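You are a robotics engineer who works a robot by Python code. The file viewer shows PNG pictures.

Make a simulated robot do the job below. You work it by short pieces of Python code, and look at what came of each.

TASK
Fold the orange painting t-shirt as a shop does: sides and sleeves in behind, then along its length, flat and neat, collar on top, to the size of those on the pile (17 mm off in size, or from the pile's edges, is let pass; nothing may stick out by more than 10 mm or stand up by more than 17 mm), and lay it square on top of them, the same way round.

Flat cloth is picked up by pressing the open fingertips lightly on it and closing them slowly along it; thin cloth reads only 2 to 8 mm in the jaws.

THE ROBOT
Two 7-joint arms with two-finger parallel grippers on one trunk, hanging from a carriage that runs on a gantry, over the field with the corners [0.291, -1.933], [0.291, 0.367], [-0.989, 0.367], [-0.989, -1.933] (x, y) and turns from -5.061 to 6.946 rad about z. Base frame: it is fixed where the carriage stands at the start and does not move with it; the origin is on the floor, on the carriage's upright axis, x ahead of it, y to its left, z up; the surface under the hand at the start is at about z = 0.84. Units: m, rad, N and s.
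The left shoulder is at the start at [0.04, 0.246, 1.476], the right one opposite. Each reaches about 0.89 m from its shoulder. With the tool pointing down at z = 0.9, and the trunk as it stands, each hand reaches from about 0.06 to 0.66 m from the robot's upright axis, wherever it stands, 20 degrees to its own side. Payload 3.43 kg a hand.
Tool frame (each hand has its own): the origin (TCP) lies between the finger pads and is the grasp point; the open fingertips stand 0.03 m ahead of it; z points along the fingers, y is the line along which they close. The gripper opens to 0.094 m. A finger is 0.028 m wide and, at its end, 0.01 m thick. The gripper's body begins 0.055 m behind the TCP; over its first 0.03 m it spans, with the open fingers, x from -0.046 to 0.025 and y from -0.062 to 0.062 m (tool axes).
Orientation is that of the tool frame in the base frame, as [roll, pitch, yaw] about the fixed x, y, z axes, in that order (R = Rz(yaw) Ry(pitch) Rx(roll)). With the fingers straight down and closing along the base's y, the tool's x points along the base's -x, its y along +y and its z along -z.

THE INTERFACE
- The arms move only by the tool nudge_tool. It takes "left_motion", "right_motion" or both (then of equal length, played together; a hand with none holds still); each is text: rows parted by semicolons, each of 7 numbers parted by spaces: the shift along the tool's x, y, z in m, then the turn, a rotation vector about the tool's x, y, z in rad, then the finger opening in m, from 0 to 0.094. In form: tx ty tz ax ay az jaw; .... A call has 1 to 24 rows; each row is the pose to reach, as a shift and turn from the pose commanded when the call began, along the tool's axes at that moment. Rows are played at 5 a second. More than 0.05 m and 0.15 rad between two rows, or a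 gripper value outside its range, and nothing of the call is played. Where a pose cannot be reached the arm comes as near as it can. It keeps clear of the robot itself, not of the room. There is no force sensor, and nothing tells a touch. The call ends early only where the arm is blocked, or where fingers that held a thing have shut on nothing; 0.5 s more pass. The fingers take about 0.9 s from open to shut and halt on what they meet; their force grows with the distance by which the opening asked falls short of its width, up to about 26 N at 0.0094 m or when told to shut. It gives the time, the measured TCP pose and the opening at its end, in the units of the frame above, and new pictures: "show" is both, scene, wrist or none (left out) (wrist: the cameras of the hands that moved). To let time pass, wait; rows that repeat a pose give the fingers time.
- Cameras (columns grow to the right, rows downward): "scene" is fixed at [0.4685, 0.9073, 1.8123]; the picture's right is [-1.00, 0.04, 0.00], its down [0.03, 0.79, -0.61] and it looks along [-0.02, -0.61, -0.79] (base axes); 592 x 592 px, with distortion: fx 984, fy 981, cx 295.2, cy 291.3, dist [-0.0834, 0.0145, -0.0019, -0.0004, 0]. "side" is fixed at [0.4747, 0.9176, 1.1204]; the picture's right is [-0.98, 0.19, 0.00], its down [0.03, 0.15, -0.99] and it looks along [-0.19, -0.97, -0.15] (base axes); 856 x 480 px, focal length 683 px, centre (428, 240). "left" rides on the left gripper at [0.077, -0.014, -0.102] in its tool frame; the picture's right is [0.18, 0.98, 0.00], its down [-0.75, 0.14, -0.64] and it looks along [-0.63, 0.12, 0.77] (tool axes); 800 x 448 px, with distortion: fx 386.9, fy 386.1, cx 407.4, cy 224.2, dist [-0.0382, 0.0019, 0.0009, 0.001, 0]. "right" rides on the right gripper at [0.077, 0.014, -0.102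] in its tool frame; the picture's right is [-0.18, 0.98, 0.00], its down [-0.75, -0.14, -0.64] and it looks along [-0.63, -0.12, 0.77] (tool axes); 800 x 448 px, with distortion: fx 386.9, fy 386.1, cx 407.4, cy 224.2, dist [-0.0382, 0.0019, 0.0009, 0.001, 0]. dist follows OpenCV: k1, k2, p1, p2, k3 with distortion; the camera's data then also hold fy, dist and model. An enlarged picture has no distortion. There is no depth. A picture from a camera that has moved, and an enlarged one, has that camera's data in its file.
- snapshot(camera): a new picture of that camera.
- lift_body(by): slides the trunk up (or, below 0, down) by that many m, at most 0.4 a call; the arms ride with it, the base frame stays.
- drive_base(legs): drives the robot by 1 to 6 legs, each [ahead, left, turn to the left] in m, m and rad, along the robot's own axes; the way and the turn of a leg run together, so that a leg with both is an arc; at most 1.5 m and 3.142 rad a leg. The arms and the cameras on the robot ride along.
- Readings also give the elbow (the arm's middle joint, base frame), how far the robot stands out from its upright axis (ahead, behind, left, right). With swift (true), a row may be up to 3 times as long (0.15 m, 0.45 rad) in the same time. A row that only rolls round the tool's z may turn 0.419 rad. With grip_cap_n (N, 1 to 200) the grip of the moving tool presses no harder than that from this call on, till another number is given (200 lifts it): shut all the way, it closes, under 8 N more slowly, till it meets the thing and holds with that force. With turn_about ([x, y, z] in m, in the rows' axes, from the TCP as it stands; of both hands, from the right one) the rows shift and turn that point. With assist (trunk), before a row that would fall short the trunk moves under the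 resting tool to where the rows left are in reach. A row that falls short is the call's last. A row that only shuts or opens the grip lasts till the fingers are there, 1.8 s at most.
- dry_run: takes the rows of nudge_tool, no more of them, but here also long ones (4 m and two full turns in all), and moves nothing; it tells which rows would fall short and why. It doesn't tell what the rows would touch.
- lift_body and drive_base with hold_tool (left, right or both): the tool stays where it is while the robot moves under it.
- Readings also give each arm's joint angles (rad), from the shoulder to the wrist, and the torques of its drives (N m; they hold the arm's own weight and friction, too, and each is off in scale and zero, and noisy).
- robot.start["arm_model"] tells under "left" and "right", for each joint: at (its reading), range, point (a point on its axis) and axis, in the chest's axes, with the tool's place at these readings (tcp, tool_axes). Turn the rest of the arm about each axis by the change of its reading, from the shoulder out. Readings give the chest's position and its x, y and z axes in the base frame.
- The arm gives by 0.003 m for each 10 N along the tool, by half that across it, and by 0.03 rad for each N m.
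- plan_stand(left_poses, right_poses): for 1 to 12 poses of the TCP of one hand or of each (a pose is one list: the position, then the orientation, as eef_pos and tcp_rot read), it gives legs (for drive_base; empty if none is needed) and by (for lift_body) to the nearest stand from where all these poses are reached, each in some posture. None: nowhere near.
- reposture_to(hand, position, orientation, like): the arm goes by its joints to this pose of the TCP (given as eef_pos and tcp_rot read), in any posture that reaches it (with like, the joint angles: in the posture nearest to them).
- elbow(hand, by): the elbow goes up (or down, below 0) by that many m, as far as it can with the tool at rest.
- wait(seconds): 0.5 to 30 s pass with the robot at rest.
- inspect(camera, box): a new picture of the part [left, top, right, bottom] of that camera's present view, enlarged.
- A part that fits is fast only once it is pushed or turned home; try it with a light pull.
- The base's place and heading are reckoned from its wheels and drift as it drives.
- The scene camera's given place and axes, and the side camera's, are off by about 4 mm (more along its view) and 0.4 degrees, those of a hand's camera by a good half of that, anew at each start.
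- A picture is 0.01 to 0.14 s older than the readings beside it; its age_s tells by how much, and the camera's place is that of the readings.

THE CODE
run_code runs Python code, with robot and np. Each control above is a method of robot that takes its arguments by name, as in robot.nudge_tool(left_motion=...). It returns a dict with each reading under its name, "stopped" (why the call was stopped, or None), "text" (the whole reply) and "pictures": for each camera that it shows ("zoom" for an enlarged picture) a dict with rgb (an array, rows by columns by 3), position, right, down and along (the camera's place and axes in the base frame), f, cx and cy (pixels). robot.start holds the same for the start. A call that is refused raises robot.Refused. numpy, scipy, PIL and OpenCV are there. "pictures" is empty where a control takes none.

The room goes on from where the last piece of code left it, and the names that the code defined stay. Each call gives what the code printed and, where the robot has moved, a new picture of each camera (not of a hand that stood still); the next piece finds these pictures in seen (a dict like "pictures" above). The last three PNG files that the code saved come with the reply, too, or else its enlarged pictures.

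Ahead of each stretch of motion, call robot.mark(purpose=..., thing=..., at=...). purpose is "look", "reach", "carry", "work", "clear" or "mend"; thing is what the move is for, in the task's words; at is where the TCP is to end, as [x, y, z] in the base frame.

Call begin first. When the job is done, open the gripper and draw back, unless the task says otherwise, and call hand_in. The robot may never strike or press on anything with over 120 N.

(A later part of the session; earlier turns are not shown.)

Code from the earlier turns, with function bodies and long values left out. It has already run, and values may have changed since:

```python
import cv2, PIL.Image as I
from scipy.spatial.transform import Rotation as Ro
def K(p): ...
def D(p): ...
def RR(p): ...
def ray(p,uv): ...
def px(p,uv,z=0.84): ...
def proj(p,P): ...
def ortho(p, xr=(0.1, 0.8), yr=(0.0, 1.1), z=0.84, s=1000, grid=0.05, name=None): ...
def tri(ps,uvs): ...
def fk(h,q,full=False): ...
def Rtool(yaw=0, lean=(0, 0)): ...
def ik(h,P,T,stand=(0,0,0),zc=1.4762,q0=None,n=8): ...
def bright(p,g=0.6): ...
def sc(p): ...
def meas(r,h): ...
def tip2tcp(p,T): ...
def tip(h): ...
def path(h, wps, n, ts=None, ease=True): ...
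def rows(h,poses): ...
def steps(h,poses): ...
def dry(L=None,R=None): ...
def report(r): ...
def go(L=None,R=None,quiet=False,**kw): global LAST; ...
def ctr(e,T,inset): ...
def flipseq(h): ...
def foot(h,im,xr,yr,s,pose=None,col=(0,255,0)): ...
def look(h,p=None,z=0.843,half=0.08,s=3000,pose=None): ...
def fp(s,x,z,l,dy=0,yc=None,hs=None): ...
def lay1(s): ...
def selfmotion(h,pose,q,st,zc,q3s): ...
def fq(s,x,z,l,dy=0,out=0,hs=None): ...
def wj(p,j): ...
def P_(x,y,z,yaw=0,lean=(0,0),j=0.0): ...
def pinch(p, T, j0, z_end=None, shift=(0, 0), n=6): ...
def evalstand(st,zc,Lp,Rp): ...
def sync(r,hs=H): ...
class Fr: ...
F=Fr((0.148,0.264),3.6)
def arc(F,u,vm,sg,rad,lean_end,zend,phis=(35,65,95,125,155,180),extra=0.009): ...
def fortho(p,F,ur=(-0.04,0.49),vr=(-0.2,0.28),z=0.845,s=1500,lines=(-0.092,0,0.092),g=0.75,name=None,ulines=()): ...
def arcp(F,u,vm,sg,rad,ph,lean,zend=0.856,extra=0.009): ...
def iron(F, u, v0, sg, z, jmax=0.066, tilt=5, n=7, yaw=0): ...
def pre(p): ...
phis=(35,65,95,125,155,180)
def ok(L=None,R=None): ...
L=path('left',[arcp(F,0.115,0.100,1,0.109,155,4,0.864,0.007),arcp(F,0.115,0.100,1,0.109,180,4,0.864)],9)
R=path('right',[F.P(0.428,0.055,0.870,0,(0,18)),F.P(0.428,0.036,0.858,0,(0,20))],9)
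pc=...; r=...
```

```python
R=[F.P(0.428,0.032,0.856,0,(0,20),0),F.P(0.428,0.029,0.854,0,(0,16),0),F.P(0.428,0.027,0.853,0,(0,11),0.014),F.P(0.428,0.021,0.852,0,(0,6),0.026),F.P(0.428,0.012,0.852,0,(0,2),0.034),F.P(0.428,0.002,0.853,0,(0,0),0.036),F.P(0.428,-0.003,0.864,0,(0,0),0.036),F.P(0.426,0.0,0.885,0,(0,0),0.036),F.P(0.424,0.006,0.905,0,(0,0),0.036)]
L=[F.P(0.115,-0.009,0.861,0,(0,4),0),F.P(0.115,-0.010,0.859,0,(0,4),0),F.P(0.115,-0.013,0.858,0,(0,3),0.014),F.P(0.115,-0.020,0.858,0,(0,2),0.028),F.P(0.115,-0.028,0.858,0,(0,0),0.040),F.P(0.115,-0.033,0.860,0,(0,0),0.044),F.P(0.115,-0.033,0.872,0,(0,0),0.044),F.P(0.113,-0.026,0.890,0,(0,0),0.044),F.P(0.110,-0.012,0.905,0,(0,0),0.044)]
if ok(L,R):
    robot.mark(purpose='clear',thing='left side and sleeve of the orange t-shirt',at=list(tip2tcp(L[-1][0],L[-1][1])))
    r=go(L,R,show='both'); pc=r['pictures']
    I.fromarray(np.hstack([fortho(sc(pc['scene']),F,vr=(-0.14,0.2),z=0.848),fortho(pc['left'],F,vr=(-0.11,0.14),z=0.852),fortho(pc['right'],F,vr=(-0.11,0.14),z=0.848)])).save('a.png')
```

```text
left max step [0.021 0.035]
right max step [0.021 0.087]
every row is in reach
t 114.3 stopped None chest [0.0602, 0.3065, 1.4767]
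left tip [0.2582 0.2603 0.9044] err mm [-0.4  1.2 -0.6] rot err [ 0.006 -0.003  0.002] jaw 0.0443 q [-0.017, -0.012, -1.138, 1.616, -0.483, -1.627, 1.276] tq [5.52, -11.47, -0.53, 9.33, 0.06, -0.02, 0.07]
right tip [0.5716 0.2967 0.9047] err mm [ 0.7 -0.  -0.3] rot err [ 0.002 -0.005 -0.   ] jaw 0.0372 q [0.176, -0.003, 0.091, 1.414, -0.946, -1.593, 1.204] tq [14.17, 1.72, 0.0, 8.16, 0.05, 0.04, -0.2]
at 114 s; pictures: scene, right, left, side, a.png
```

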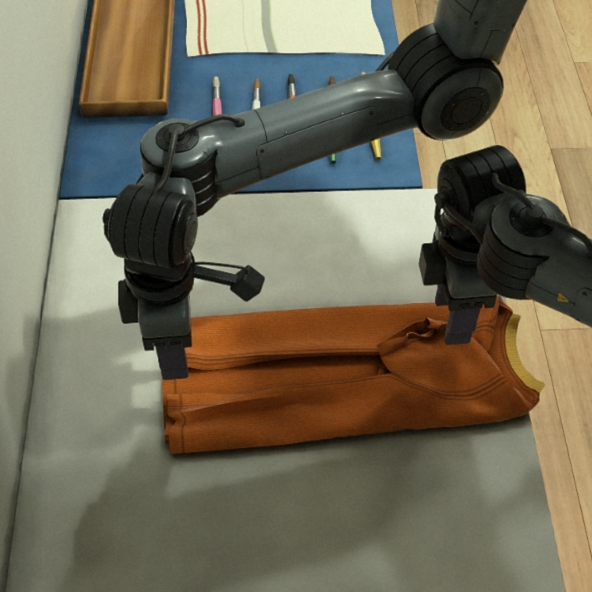

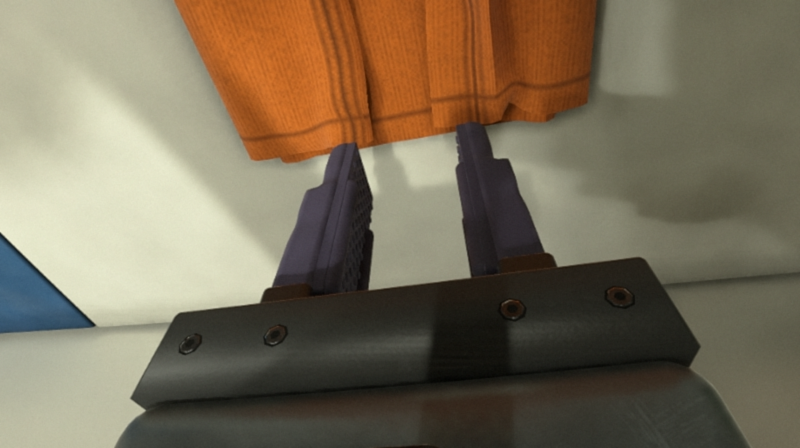

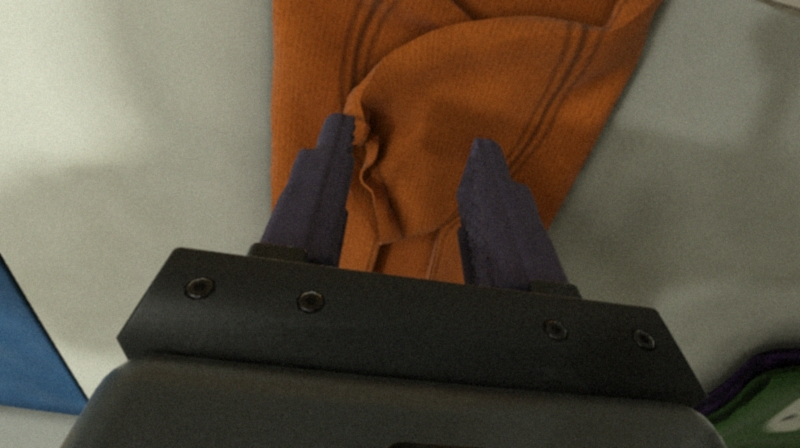

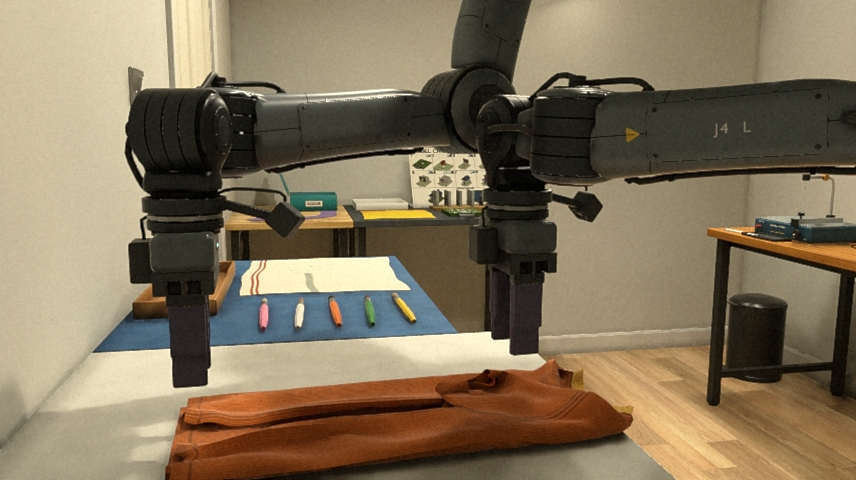

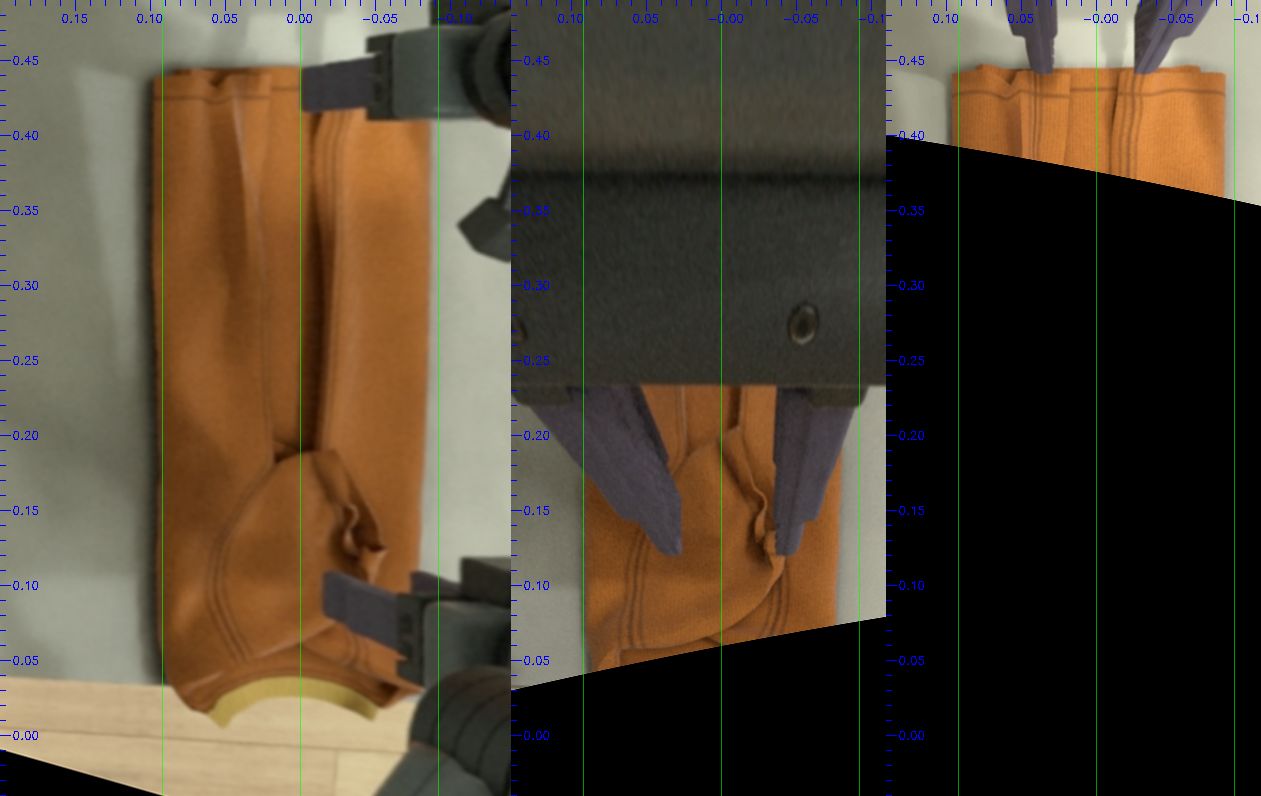

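```python
z1=robot.inspect(camera='side',box=[420,345,650,455])['pictures']['zoom']
z2=robot.inspect(camera='scene',box=[370,300,480,410])['pictures']['zoom']
z3=robot.inspect(camera='side',box=[150,380,330,480])['pictures']['zoom']
I.fromarray(bright(z1,0.7)['rgb']).save('a.png');I.fromarray(bright(z2,0.7)['rgb']).save('b.png');I.fromarray(bright(z3,0.7)['rgb']).save('c.png')
```

```text
at 114 s; pictures: a.png, b.png, c.png
```

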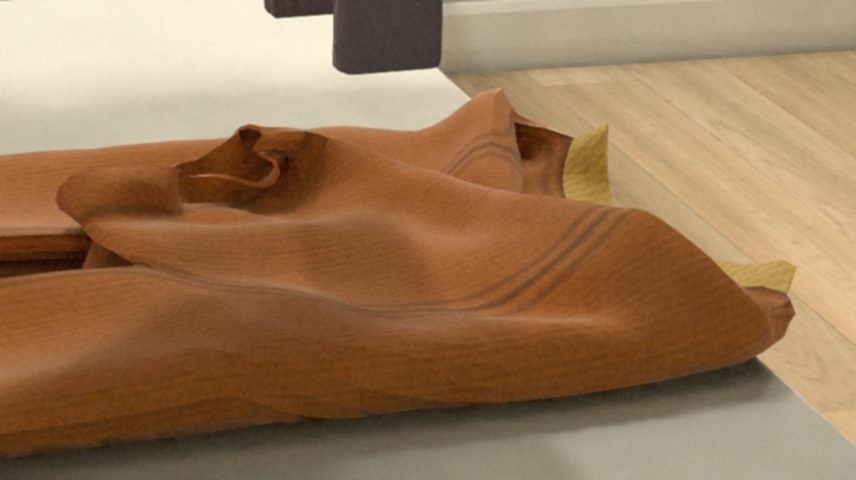

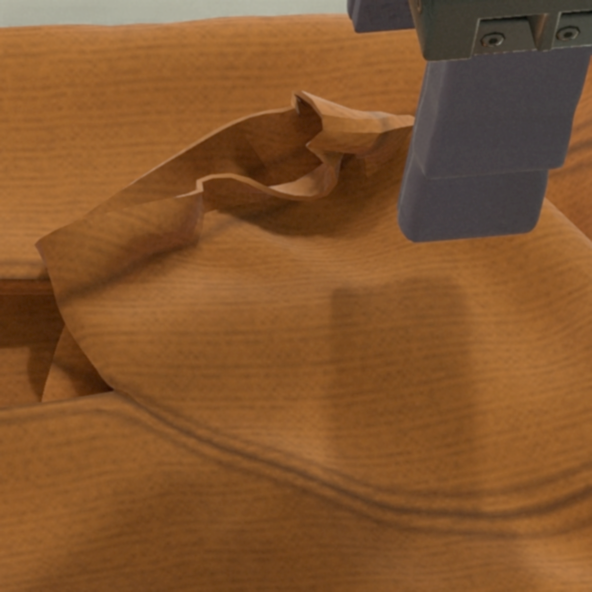

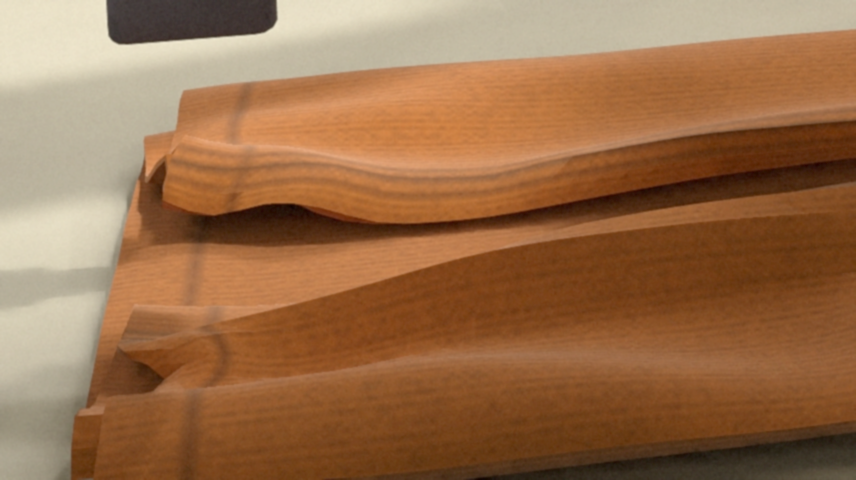

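```python
for nm,a,b in [('cuff top corner',(245,126),(300,93)),('upper ply mid',(180,168),(197,190)),('underarm',(58,197),(37,245))]:
    P,e=tri([z1,sc(z2)],[a,b]); print(nm,P.round(4),F.uv(P).round(3),np.round(e,4))
yL=-18
def ironL(u,v0,z,yaw,jmax,tilt=5,n=7):
    T=F.P(0,0,0,yaw)[1]; d=-T[:,1]; T=Ro.from_rotvec(np.cross([0,0,-1],d)*np.radians(tilt)).as_matrix()@T
    p0=np.r_[F.w(u,v0),z]; d=-T[:,1]
    return T,[(p0+d*j/2,T,j) for j in np.linspace(0.014,jmax,n)]
TLi,Li=ironL(0.118,-0.003,0.8455,18,0.064)
TRi,Ri=ironL(0.365,0.072,0.8432,0,0.062)
print(TLi[:,1],TLi[:,2],F.uv(Li[-1][0]),Li[-1][0])
L=path('left',[(np.r_[F.w(0.115,0.004),0.878],TLi,0.004),(np.r_[F.w(0.117,0.002),0.856],TLi,0.0),(np.r_[F.w(0.118,-0.003),0.8458],TLi,0.0)],9,ts=[5,7.5,9])
R=path('right',[(np.r_[F.w(0.37,0.068),0.882],TRi,0.004),(np.r_[F.w(0.365,0.073),0.856],TRi,0.0),(np.r_[F.w(0.365,0.072),0.8435],TRi,0.0)],9,ts=[5,7.5,9])
js=[0.03,0.02,0.012,0,0,0,0,0,0]
L=[wj(p,j) for p,j in zip(L,js)]+Li; R=[wj(p,j) for p,j in zip(R,js)]+Ri
print(ok(L,R))
```

```text
cuff top corner [0.2796 0.2301 0.869 ] [ 0.129 -0.042] [0.0006 0.0006]
upper ply mid [0.305  0.2537 0.8666] [ 0.156 -0.02 ] [0.0005 0.0005]
underarm [0.3418 0.2658 0.8653] [ 0.194 -0.01 ] [0. 0.]
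[-0.36672373  0.92623841 -0.08715574] [ 0.03208417 -0.08103536 -0.9961947 ] [ 0.12785091 -0.033318  ] [0.27769068 0.23877557 0.84828898]
left max step [0.011 0.082]
right max step [0.021 0.022]
every row is in reach
True
at 114 s; pictures: scene, side
```

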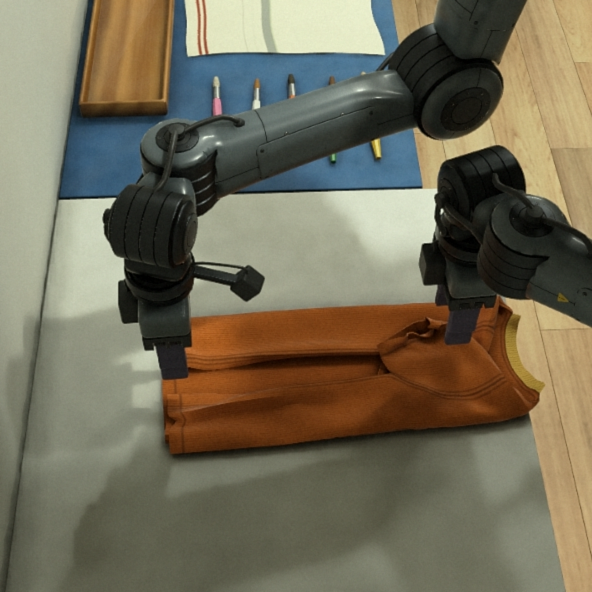

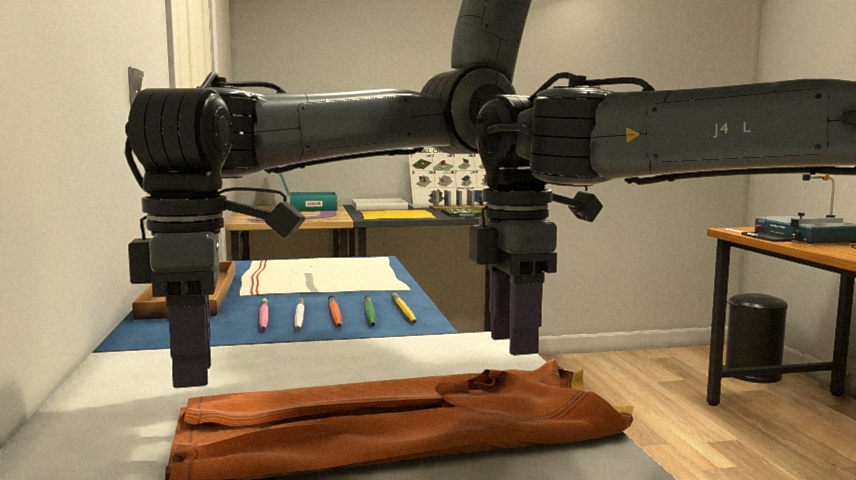

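```python
TLi,Li=ironL(0.124,-0.002,0.8455,18,0.066)
L=path('left',[(np.r_[F.w(0.121,0.004),0.880],TLi,0.004),(np.r_[F.w(0.123,0.002),0.856],TLi,0.0),(np.r_[F.w(0.124,-0.002),0.8458],TLi,0.0)],9,ts=[5,7.5,9])
L=[wj(p,j) for p,j in zip(L,js)]+Li
up=lambda p,dz,d=(0,0): (p[0]+[d[0],d[1],dz],p[1],p[2])
L+=[up(L[-1],0.01),up(L[-1],0.03),up(L[-1],0.05)]; R+=[up(R[-1],0.01),up(R[-1],0.03),up(R[-1],0.05)]
if ok(L,R):
    robot.mark(purpose='work',thing='left side and sleeve of the orange t-shirt',at=list(tip2tcp(Li[-1][0],Li[-1][1])))
    r=go(L,R,show='both'); pc=r['pictures']
    I.fromarray(np.hstack([fortho(sc(pc['scene']),F,vr=(-0.14,0.2),z=0.848),fortho(pc['left'],F,vr=(-0.11,0.14),z=0.852),fortho(pc['right'],F,vr=(-0.11,0.14),z=0.848)])).save('a.png')
```

```text
left max step [0.02  0.082]
right max step [0.021 0.022]
every row is in reach
t 118.6 stopped None chest [0.0603, 0.3064, 1.4768]
left tip [0.2846 0.2404 0.8986] err mm [0.6 0.9 0.2] rot err [ 0.006 -0.001  0.004] jaw 0.0655 q [0.003, -0.042, -1.136, 1.557, -0.36, -1.518, 1.464] tq [6.32, -12.7, -0.17, 9.16, -0.12, -0.04, 0.04]
right tip [0.5106 0.3281 0.8954] err mm [ 0.8  0.1 -0.5] rot err [ 0.002 -0.004 -0.001] jaw 0.0621 q [0.101, 0.005, -0.131, 1.484, -0.885, -1.648, 1.363] tq [12.05, 0.3, 0.96, 8.31, -0.02, -0.08, -0.23]
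at 119 s; pictures: scene, right, left, side, a.png
```

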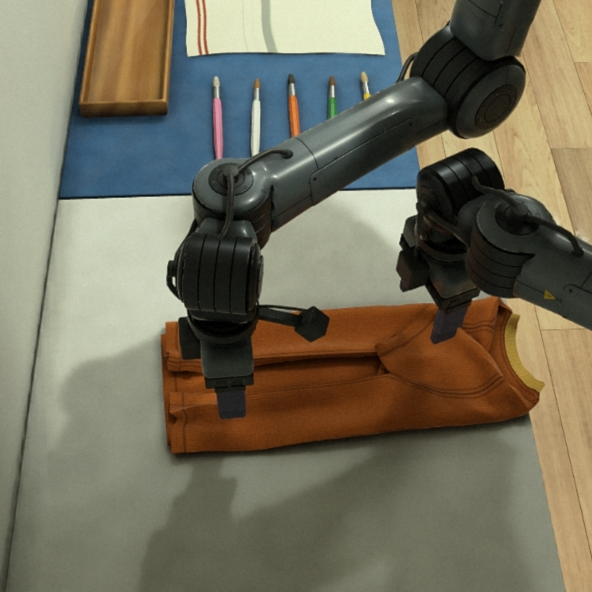

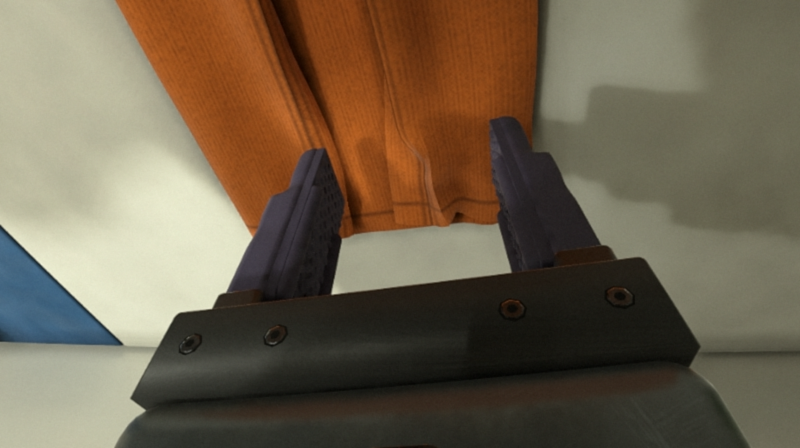

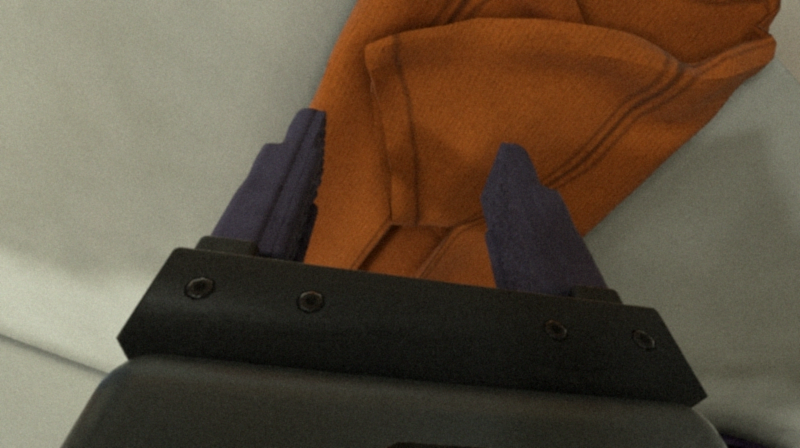

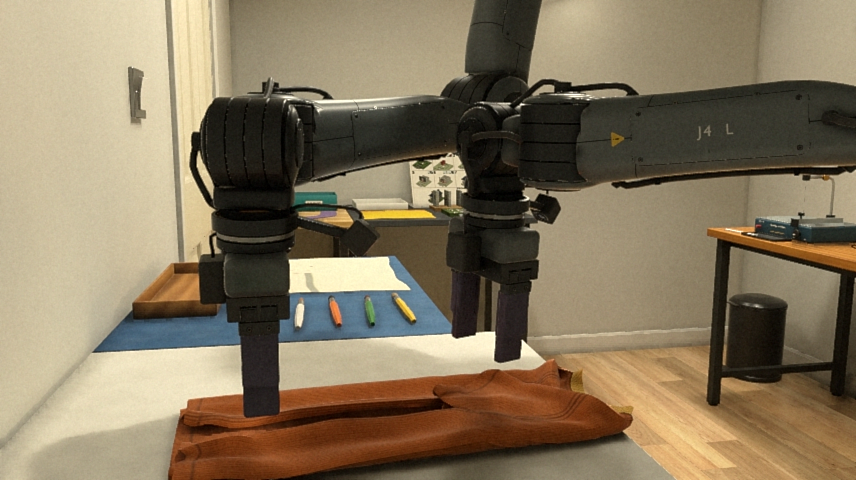

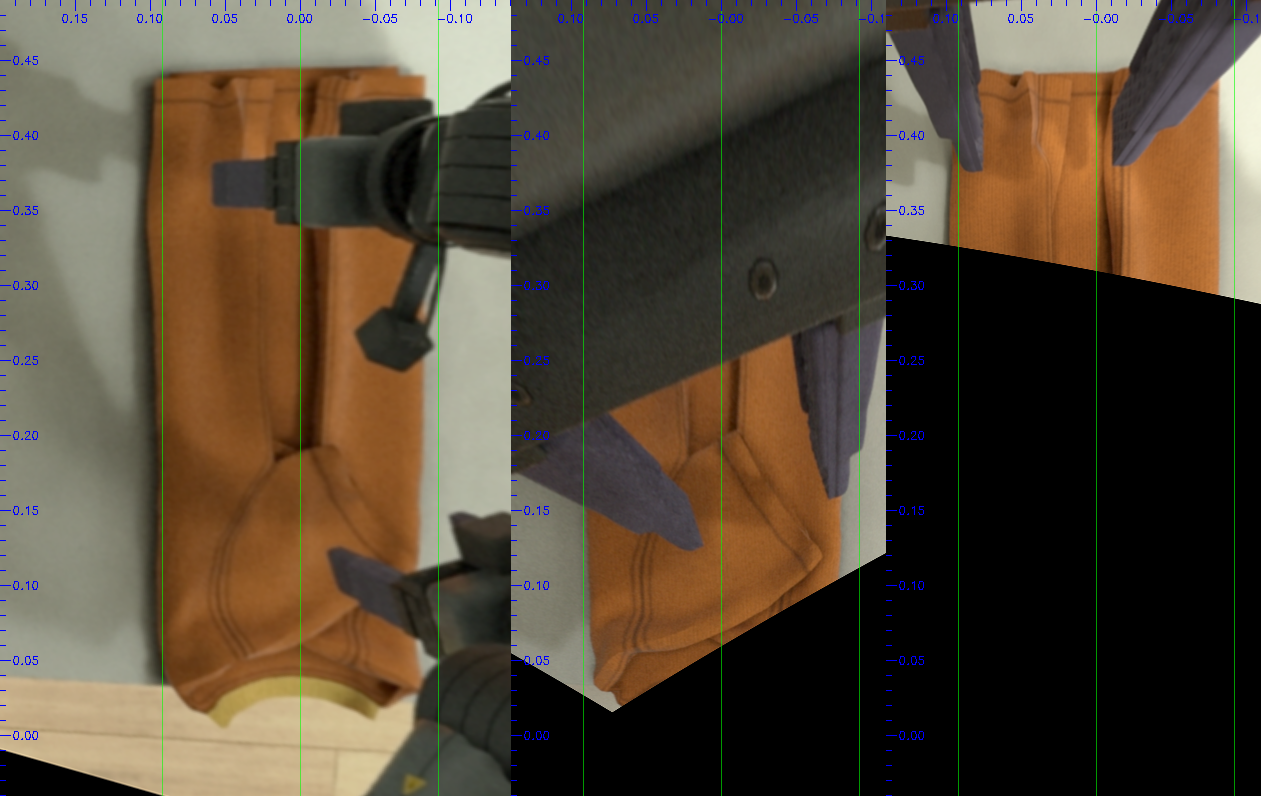

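```python
robot.mark(purpose='reach',thing='hem of the orange t-shirt',at=[0.575,0.363,0.87])
r=robot.drive_base(legs=[[0,0,-0.365]]); sync(r); report(r); print(r['robot x, y, heading'])
VC=0.0065
def hp(s,u,z,l,j,hs=0.066,out=0,dy=0): return F.P(u,VC+s*hs,z,-s*(90+dy),(l,-s*out),j)
L=path('left',[F.P(0.20,0.06,0.92,-25,(0,0),0.05),hp(1,0.40,0.90,-5,0.036,0.085),hp(1,0.430,0.872,-7,0.036)],19,ts=[6,13,16])
R=path('right',[hp(-1,0.41,0.90,-5,0.036,0.095),hp(-1,0.430,0.872,-7,0.036)],19,ts=[13,16])
ok(L,R)
fold=lambda s:[hp(s,0.415,0.842,-7,0),hp(s,0.35,0.97,-7,0),hp(s,0.24,1.02,5,0),hp(s,0.13,0.97,20,0),hp(s,0.07,0.86,25,0)]
ok(L+fold(1),R+fold(-1))
```

```text
t 120.2 stopped None chest [0.0603, 0.3065, 1.4768]
left tip [0.2461 0.1649 0.8981] err mm [0. 0. 0.] rot err [0. 0. 0.] jaw 0.0655 q [0.003, -0.042, -1.138, 1.555, -0.358, -1.518, 1.466] tq [5.32, -13.05, -0.17, 10.02, -0.09, 0.11, 0.04]
right tip [0.4882 0.1657 0.8956] err mm [0. 0. 0.] rot err [0. 0. 0.] jaw 0.0621 q [0.099, 0.005, -0.129, 1.485, -0.885, -1.649, 1.363] tq [13.09, 0.5, 0.22, 7.8, 0.14, -0.08, -0.16]
[0.0603, 0.3035, 0.045]
left max step [0.039 0.185]
right max step [0.011 0.17 ]
every row is in reach
left max step [0.144 0.262]
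right max step [0.144 0.262]
every row is in reach
at 120 s; pictures: scene, right, left, side
```

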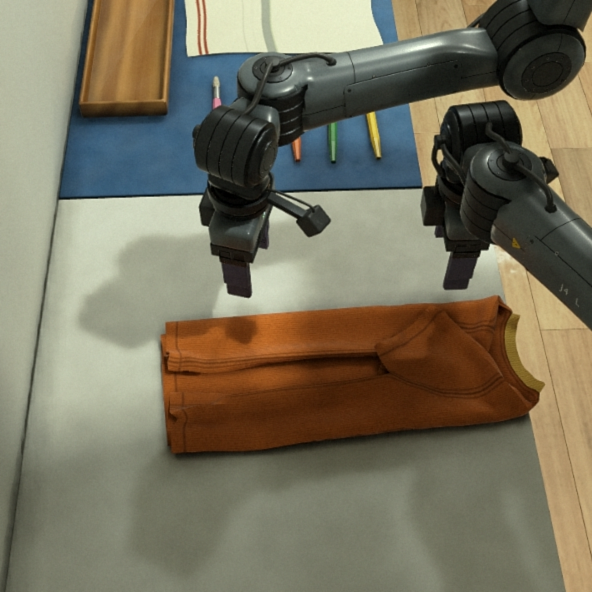

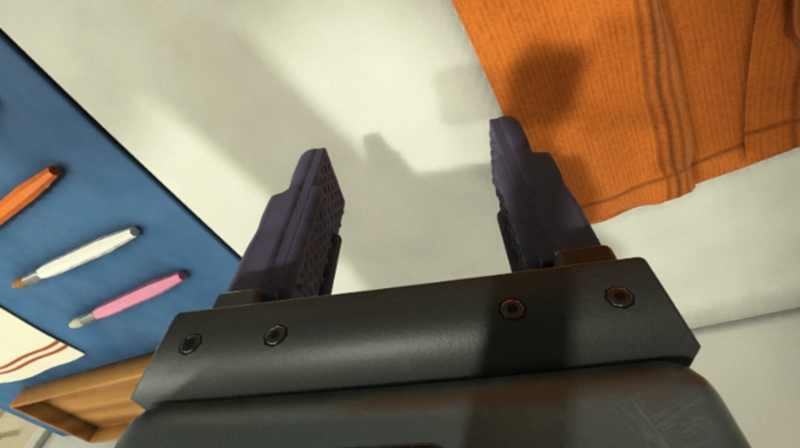

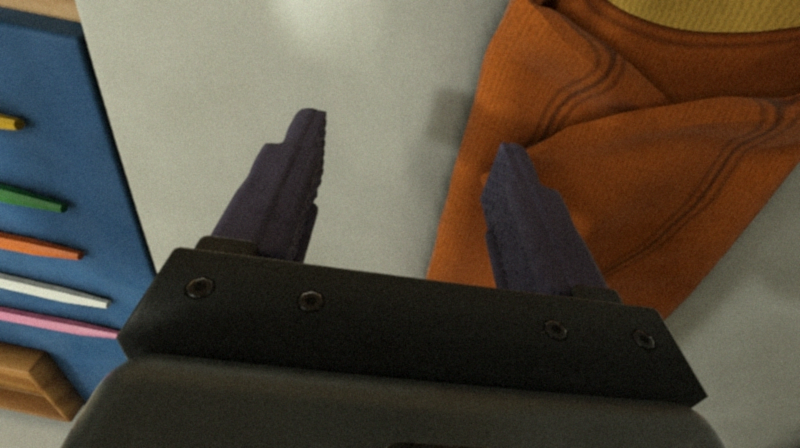

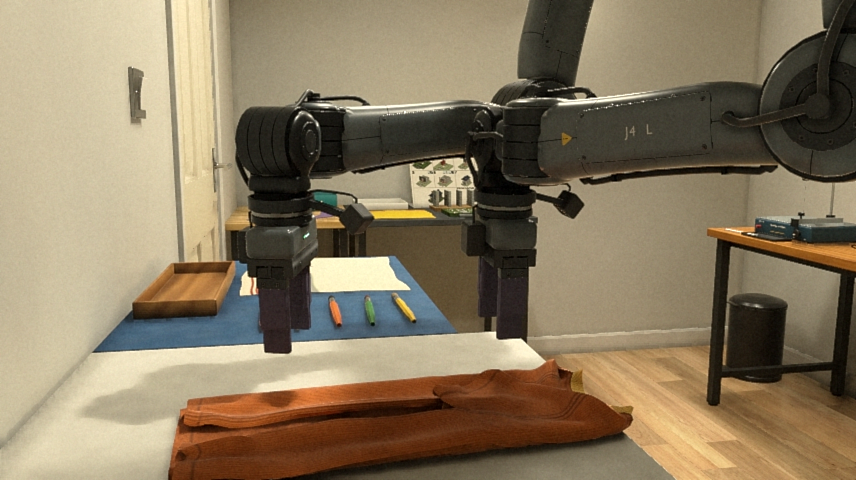

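```python
S9=dict(seen)
zz=robot.inspect(camera='scene',box=[150,190,560,600-10])['pictures']['zoom']
I.fromarray(fortho(sc(zz),F,vr=(-0.13,0.14),z=0.846,s=2000,lines=(VC-0.09,VC,VC+0.09),ulines=(0.0,0.444))).save('b.png')
L=path('left',[F.P(0.20,0.06,0.92,-40,(0,0),0.05),hp(1,0.40,0.90,-5,0.036,0.085,dy=-5),hp(1,0.430,0.872,-7,0.036)],20,ts=[6,13,16])
R=path('right',[hp(-1,0.41,0.90,-5,0.036,0.095,dy=-10),hp(-1,0.430,0.872,-7,0.036)],20,ts=[13,16])
if ok(L,R) and max(steps('left',L)[1],steps('right',R)[1])<0.15:
    r=go(L,R,show='both'); pc=r['pictures']
    I.fromarray(np.hstack([look('left',pc['left'],z=0.845,half=0.07),look('right',pc['right'],z=0.845,half=0.07)])).save('a.png')
```

```text
left max step [0.037 0.121]
right max step [0.01  0.146]
every row is in reach
t 124.6 stopped None chest [0.0602, 0.3064, 1.4769]
left tip [0.5726 0.3633 0.8728] err mm [-0.1 -0.2  0.8] rot err [ 0.003 -0.003  0.   ] jaw 0.0376 q [0.658, -0.131, -0.412, 0.609, -0.796, -1.295, -0.389] tq [27.2, -5.51, 0.99, 8.54, -0.33, -0.14, 0.11]
right tip [0.5808 0.2316 0.8717] err mm [-0.   0.2 -0.3] rot err [-0.004  0.001 -0.   ] jaw 0.0363 q [0.661, -0.016, -0.405, 0.646, -1.002, -1.253, -0.307] tq [20.58, -0.31, 2.23, 7.15, -0.25, -0.04, -0.15]
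at 125 s; pictures: scene, right, left, side, b.png, a.png
```

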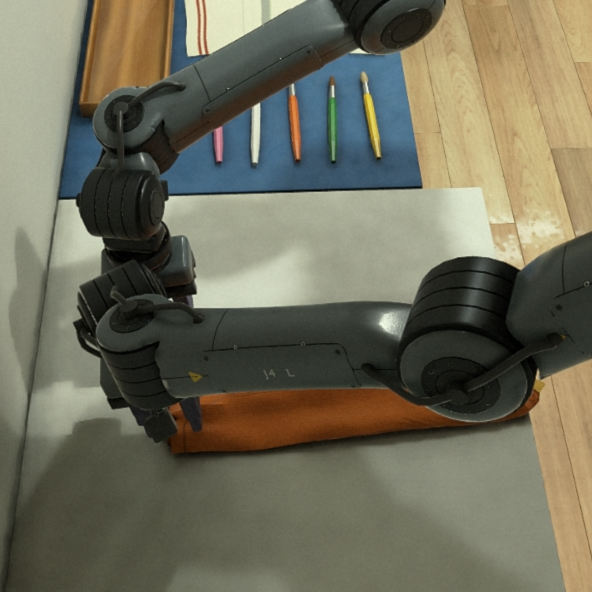

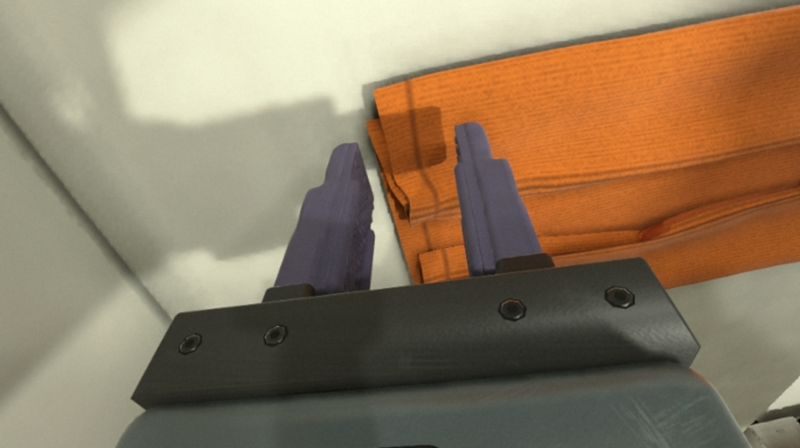

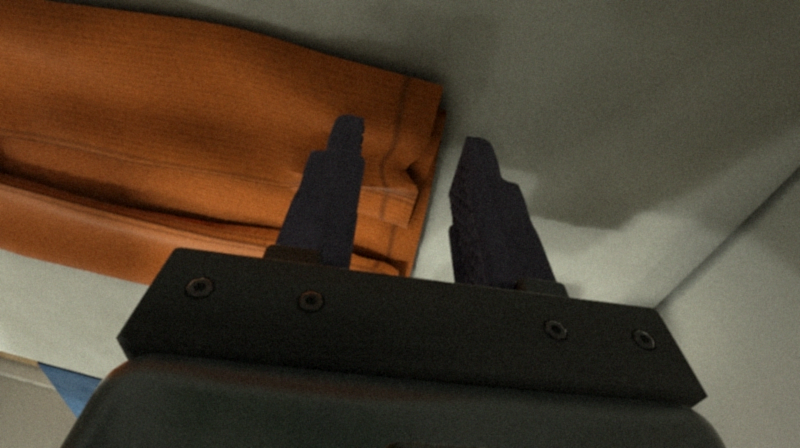

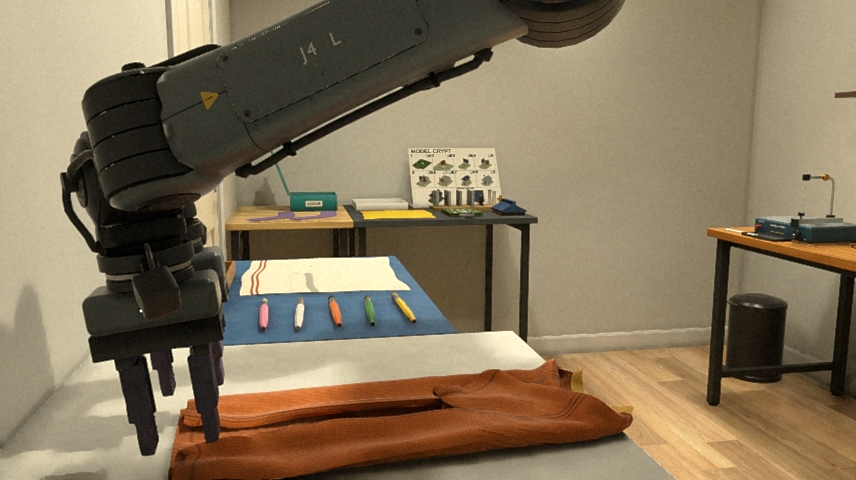

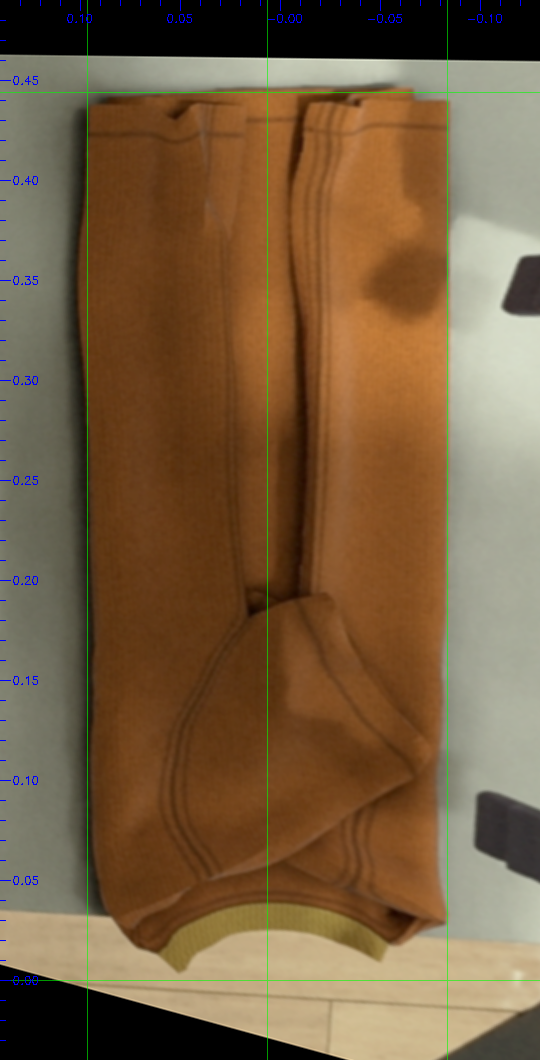

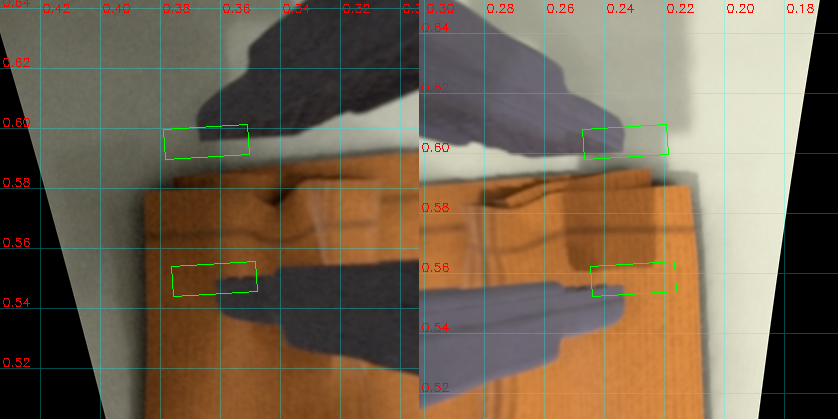

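```python
def plow(s,j,ui=0.4065,zi=0.8432):
    th=min(15,np.degrees(np.arcsin(min(1,0.0046/max(j,0.014))))); t=np.radians(th); jj=max(j,0.009)
    return hp(s,ui+jj/2*np.cos(t),zi-jj/2*np.sin(t),-th,j,0.065)
def plowrows(h,s):
    a=path(h,[plow(s,0.042)],5); a=[wj(p,0.042) for p in a]
    a+=[plow(s,j) for j in (0.037,0.032,0.027,0.022,0.018,0.014)]
    p=plow(s,0.0); a+=[up(p,0.0003*(i+1)) for i in range(3)]
    return a
L=plowrows('left',1); R=plowrows('right',-1)
if ok(L,R):
    r=go(L[:5],R[:5])
```

```text
left max step [0.008 0.048]
right max step [0.008 0.048]
every row is in reach
t 125.9 stopped None chest [0.0601, 0.3065, 1.4772]
left tip [0.5703 0.3623 0.8434] err mm [ 0.3 -0.   2.5] rot err [0.003 0.    0.   ] jaw 0.0409 q [0.689, -0.15, -0.48, 0.468, -0.66, -1.171, -0.487] tq [25.48, -5.27, 0.49, 7.39, 0.21, 0.31, 0.08]
right tip [0.5788 0.2322 0.843 ] err mm [ 0.5 -0.2  2.1] rot err [-0.002 -0.001 -0.002] jaw 0.0418 q [0.667, -0.017, -0.485, 0.567, -0.862, -1.147, -0.4] tq [19.0, -1.55, 1.6, 5.73, 0.12, 0.44, -0.14]
at 126 s; pictures: scene, right, left, side
```

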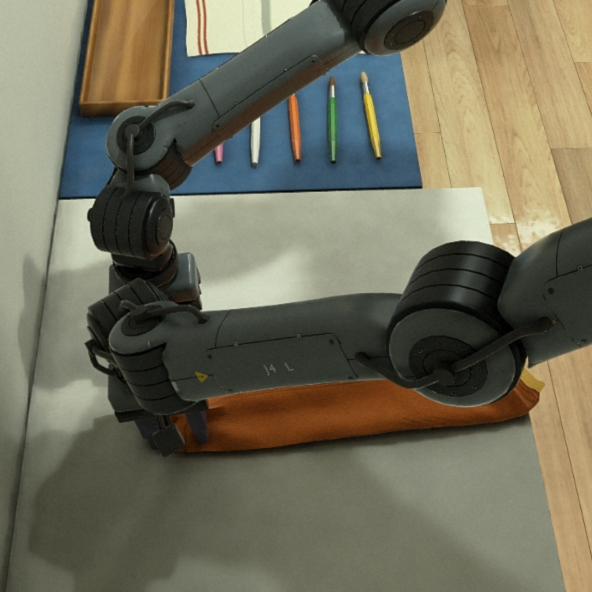

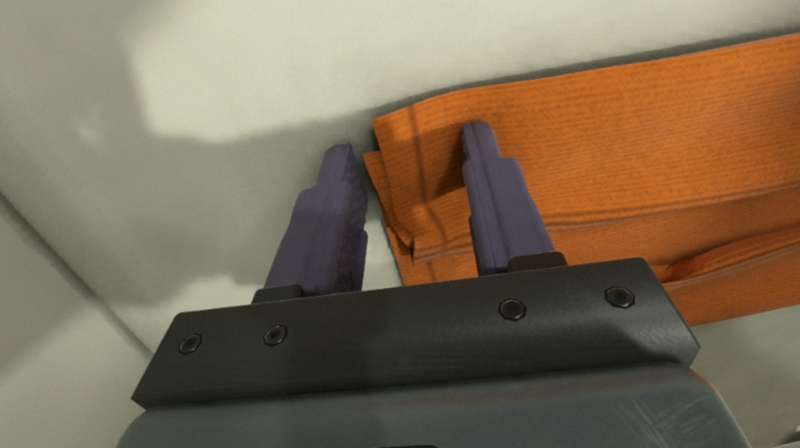

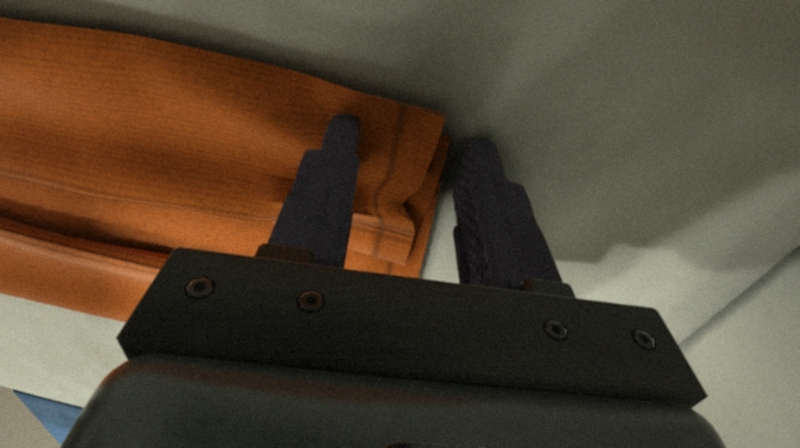

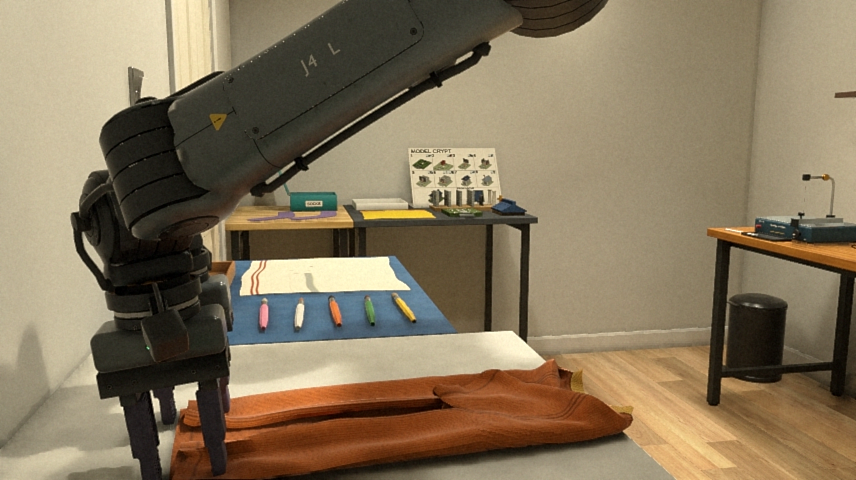

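```python
r=go(L[5:],R[5:])
z1=robot.inspect(camera='right',box=[320,40,520,190])['pictures']['zoom']
z2=robot.inspect(camera='left',box=[300,40,500,190])['pictures']['zoom']
z3=robot.inspect(camera='side',box=[140,390,300,480])['pictures']['zoom']
I.fromarray(bright(z1,0.8)['rgb']).save('a.png');I.fromarray(bright(z2,0.5)['rgb']).save('b.png');I.fromarray(bright(z3,0.6)['rgb']).save('c.png')
```

```text
t 127.8 stopped None chest [0.0605, 0.3064, 1.4765]
left tip [0.5547 0.3605 0.8437] err mm [ 1.1 -0.6  0.8] rot err [ 0.    -0.002  0.001] jaw 0.0074 q [0.733, -0.23, -0.262, 0.312, -0.387, -1.299, -0.841] tq [26.73, -5.37, 0.15, 6.5, -0.14, -0.15, 0.03]
right tip [0.5627 0.2306 0.8433] err mm [ 0.9 -0.8  0.4] rot err [ 0.    -0.003 -0.002] jaw 0.007 q [0.759, -0.093, -0.34, 0.321, -0.777, -1.23, -0.579] tq [19.89, -1.11, 1.29, 4.89, -0.19, -0.17, -0.23]
at 128 s; pictures: scene, right, left, side, a.png, b.png, c.png
```

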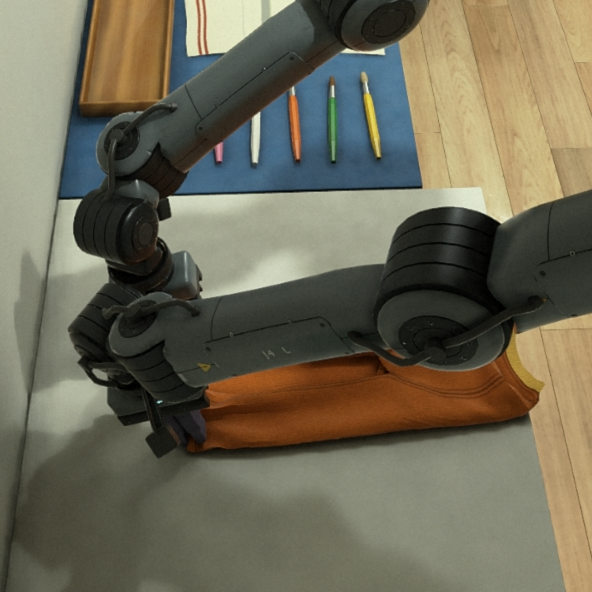

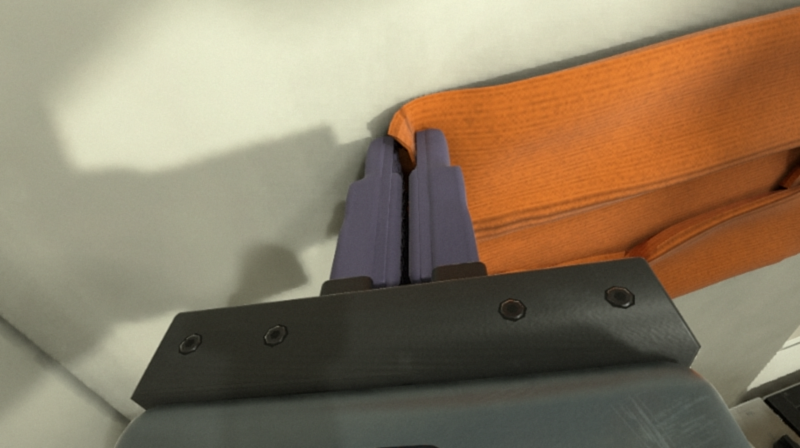

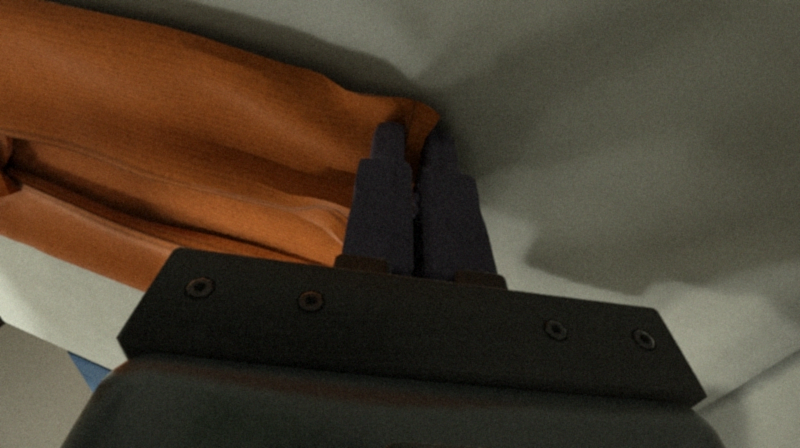

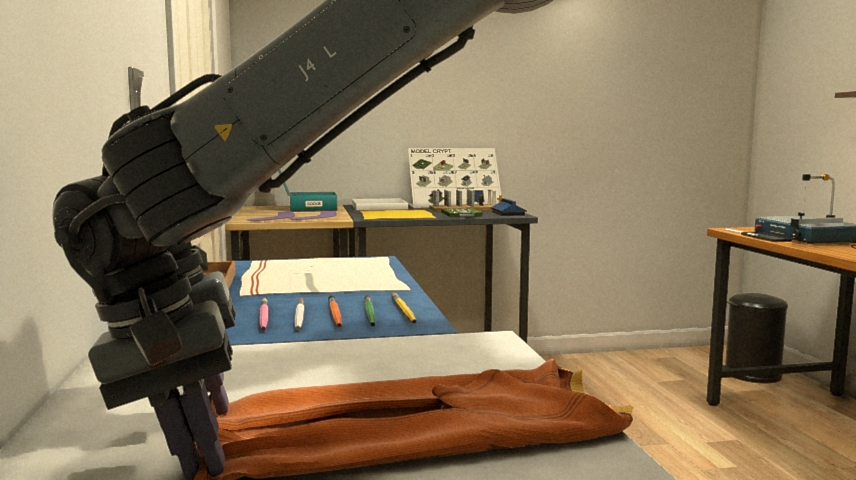

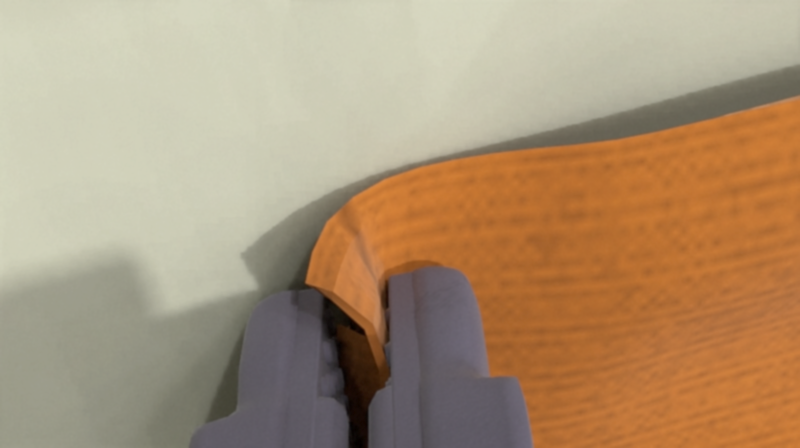

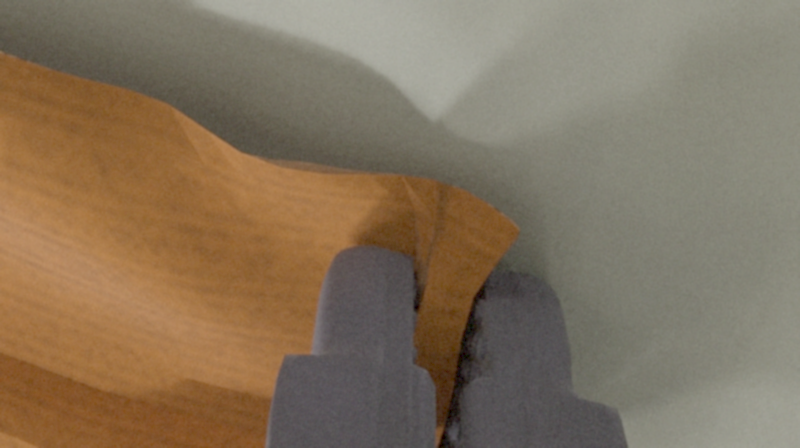

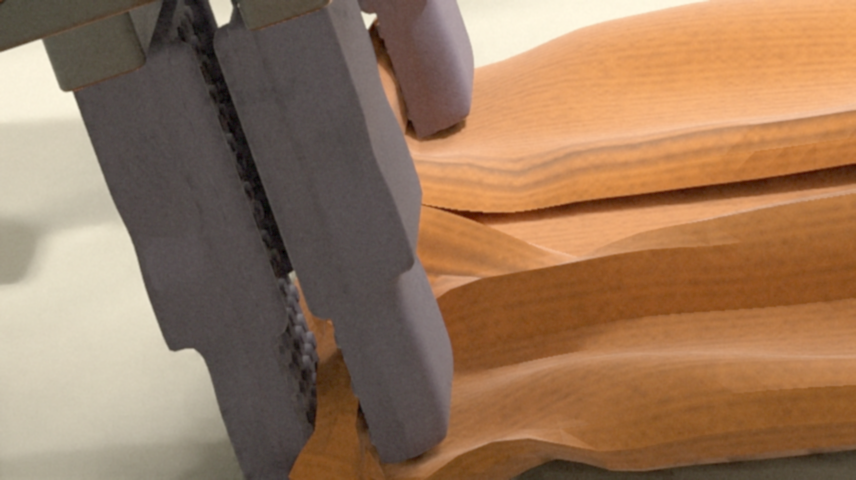

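```python
def hemarc(s,ph,lean,um=0.238,rad=0.171,zend=0.862,extra=0.012):
    t=np.radians(ph); z=0.844+(rad+extra)*np.sin(t)+(zend-0.844)*max(0,(ph-90)/90)**2
    return hp(s,um+rad*np.cos(t),z,lean,0,0.065)
A1=[(20,-15),(45,-14),(70,-8),(95,3),(125,20)]; A2=[(150,30),(180,36)]
def hw(s,A): return [hemarc(s,*a) for a in A]
L=path('left',hw(1,A1),19,ts=[a[0] for a in A1]); R=path('right',hw(-1,A1),19,ts=[a[0] for a in A1])
if ok(L+hw(1,A2),R+hw(-1,A2)):
    robot.mark(purpose='work',thing='lower half of the orange t-shirt',at=list(tip2tcp(*hw(1,A2)[-1][:2])))
    r=go(L,R)
```

```text
left max step [0.087 0.175]
right max step [0.087 0.175]
left hand would fall short: row 6, 20, 21 (row 6: the arm would meet the robot's body; short by 0.023 m and 0.0 rad; another posture of the arm reaches the last pose; with assist the robot looks for a place from which the rows are in reach)
right hand would fall short: row 16, 17, 18, 19, 20, 21 (row 16: the arm would meet the other arm; short by 0.009 m and 0.035 rad; another posture of the arm reaches the last pose; with assist the robot looks for a place from which the rows are in reach)
at 128 s; pictures: scene, side
```

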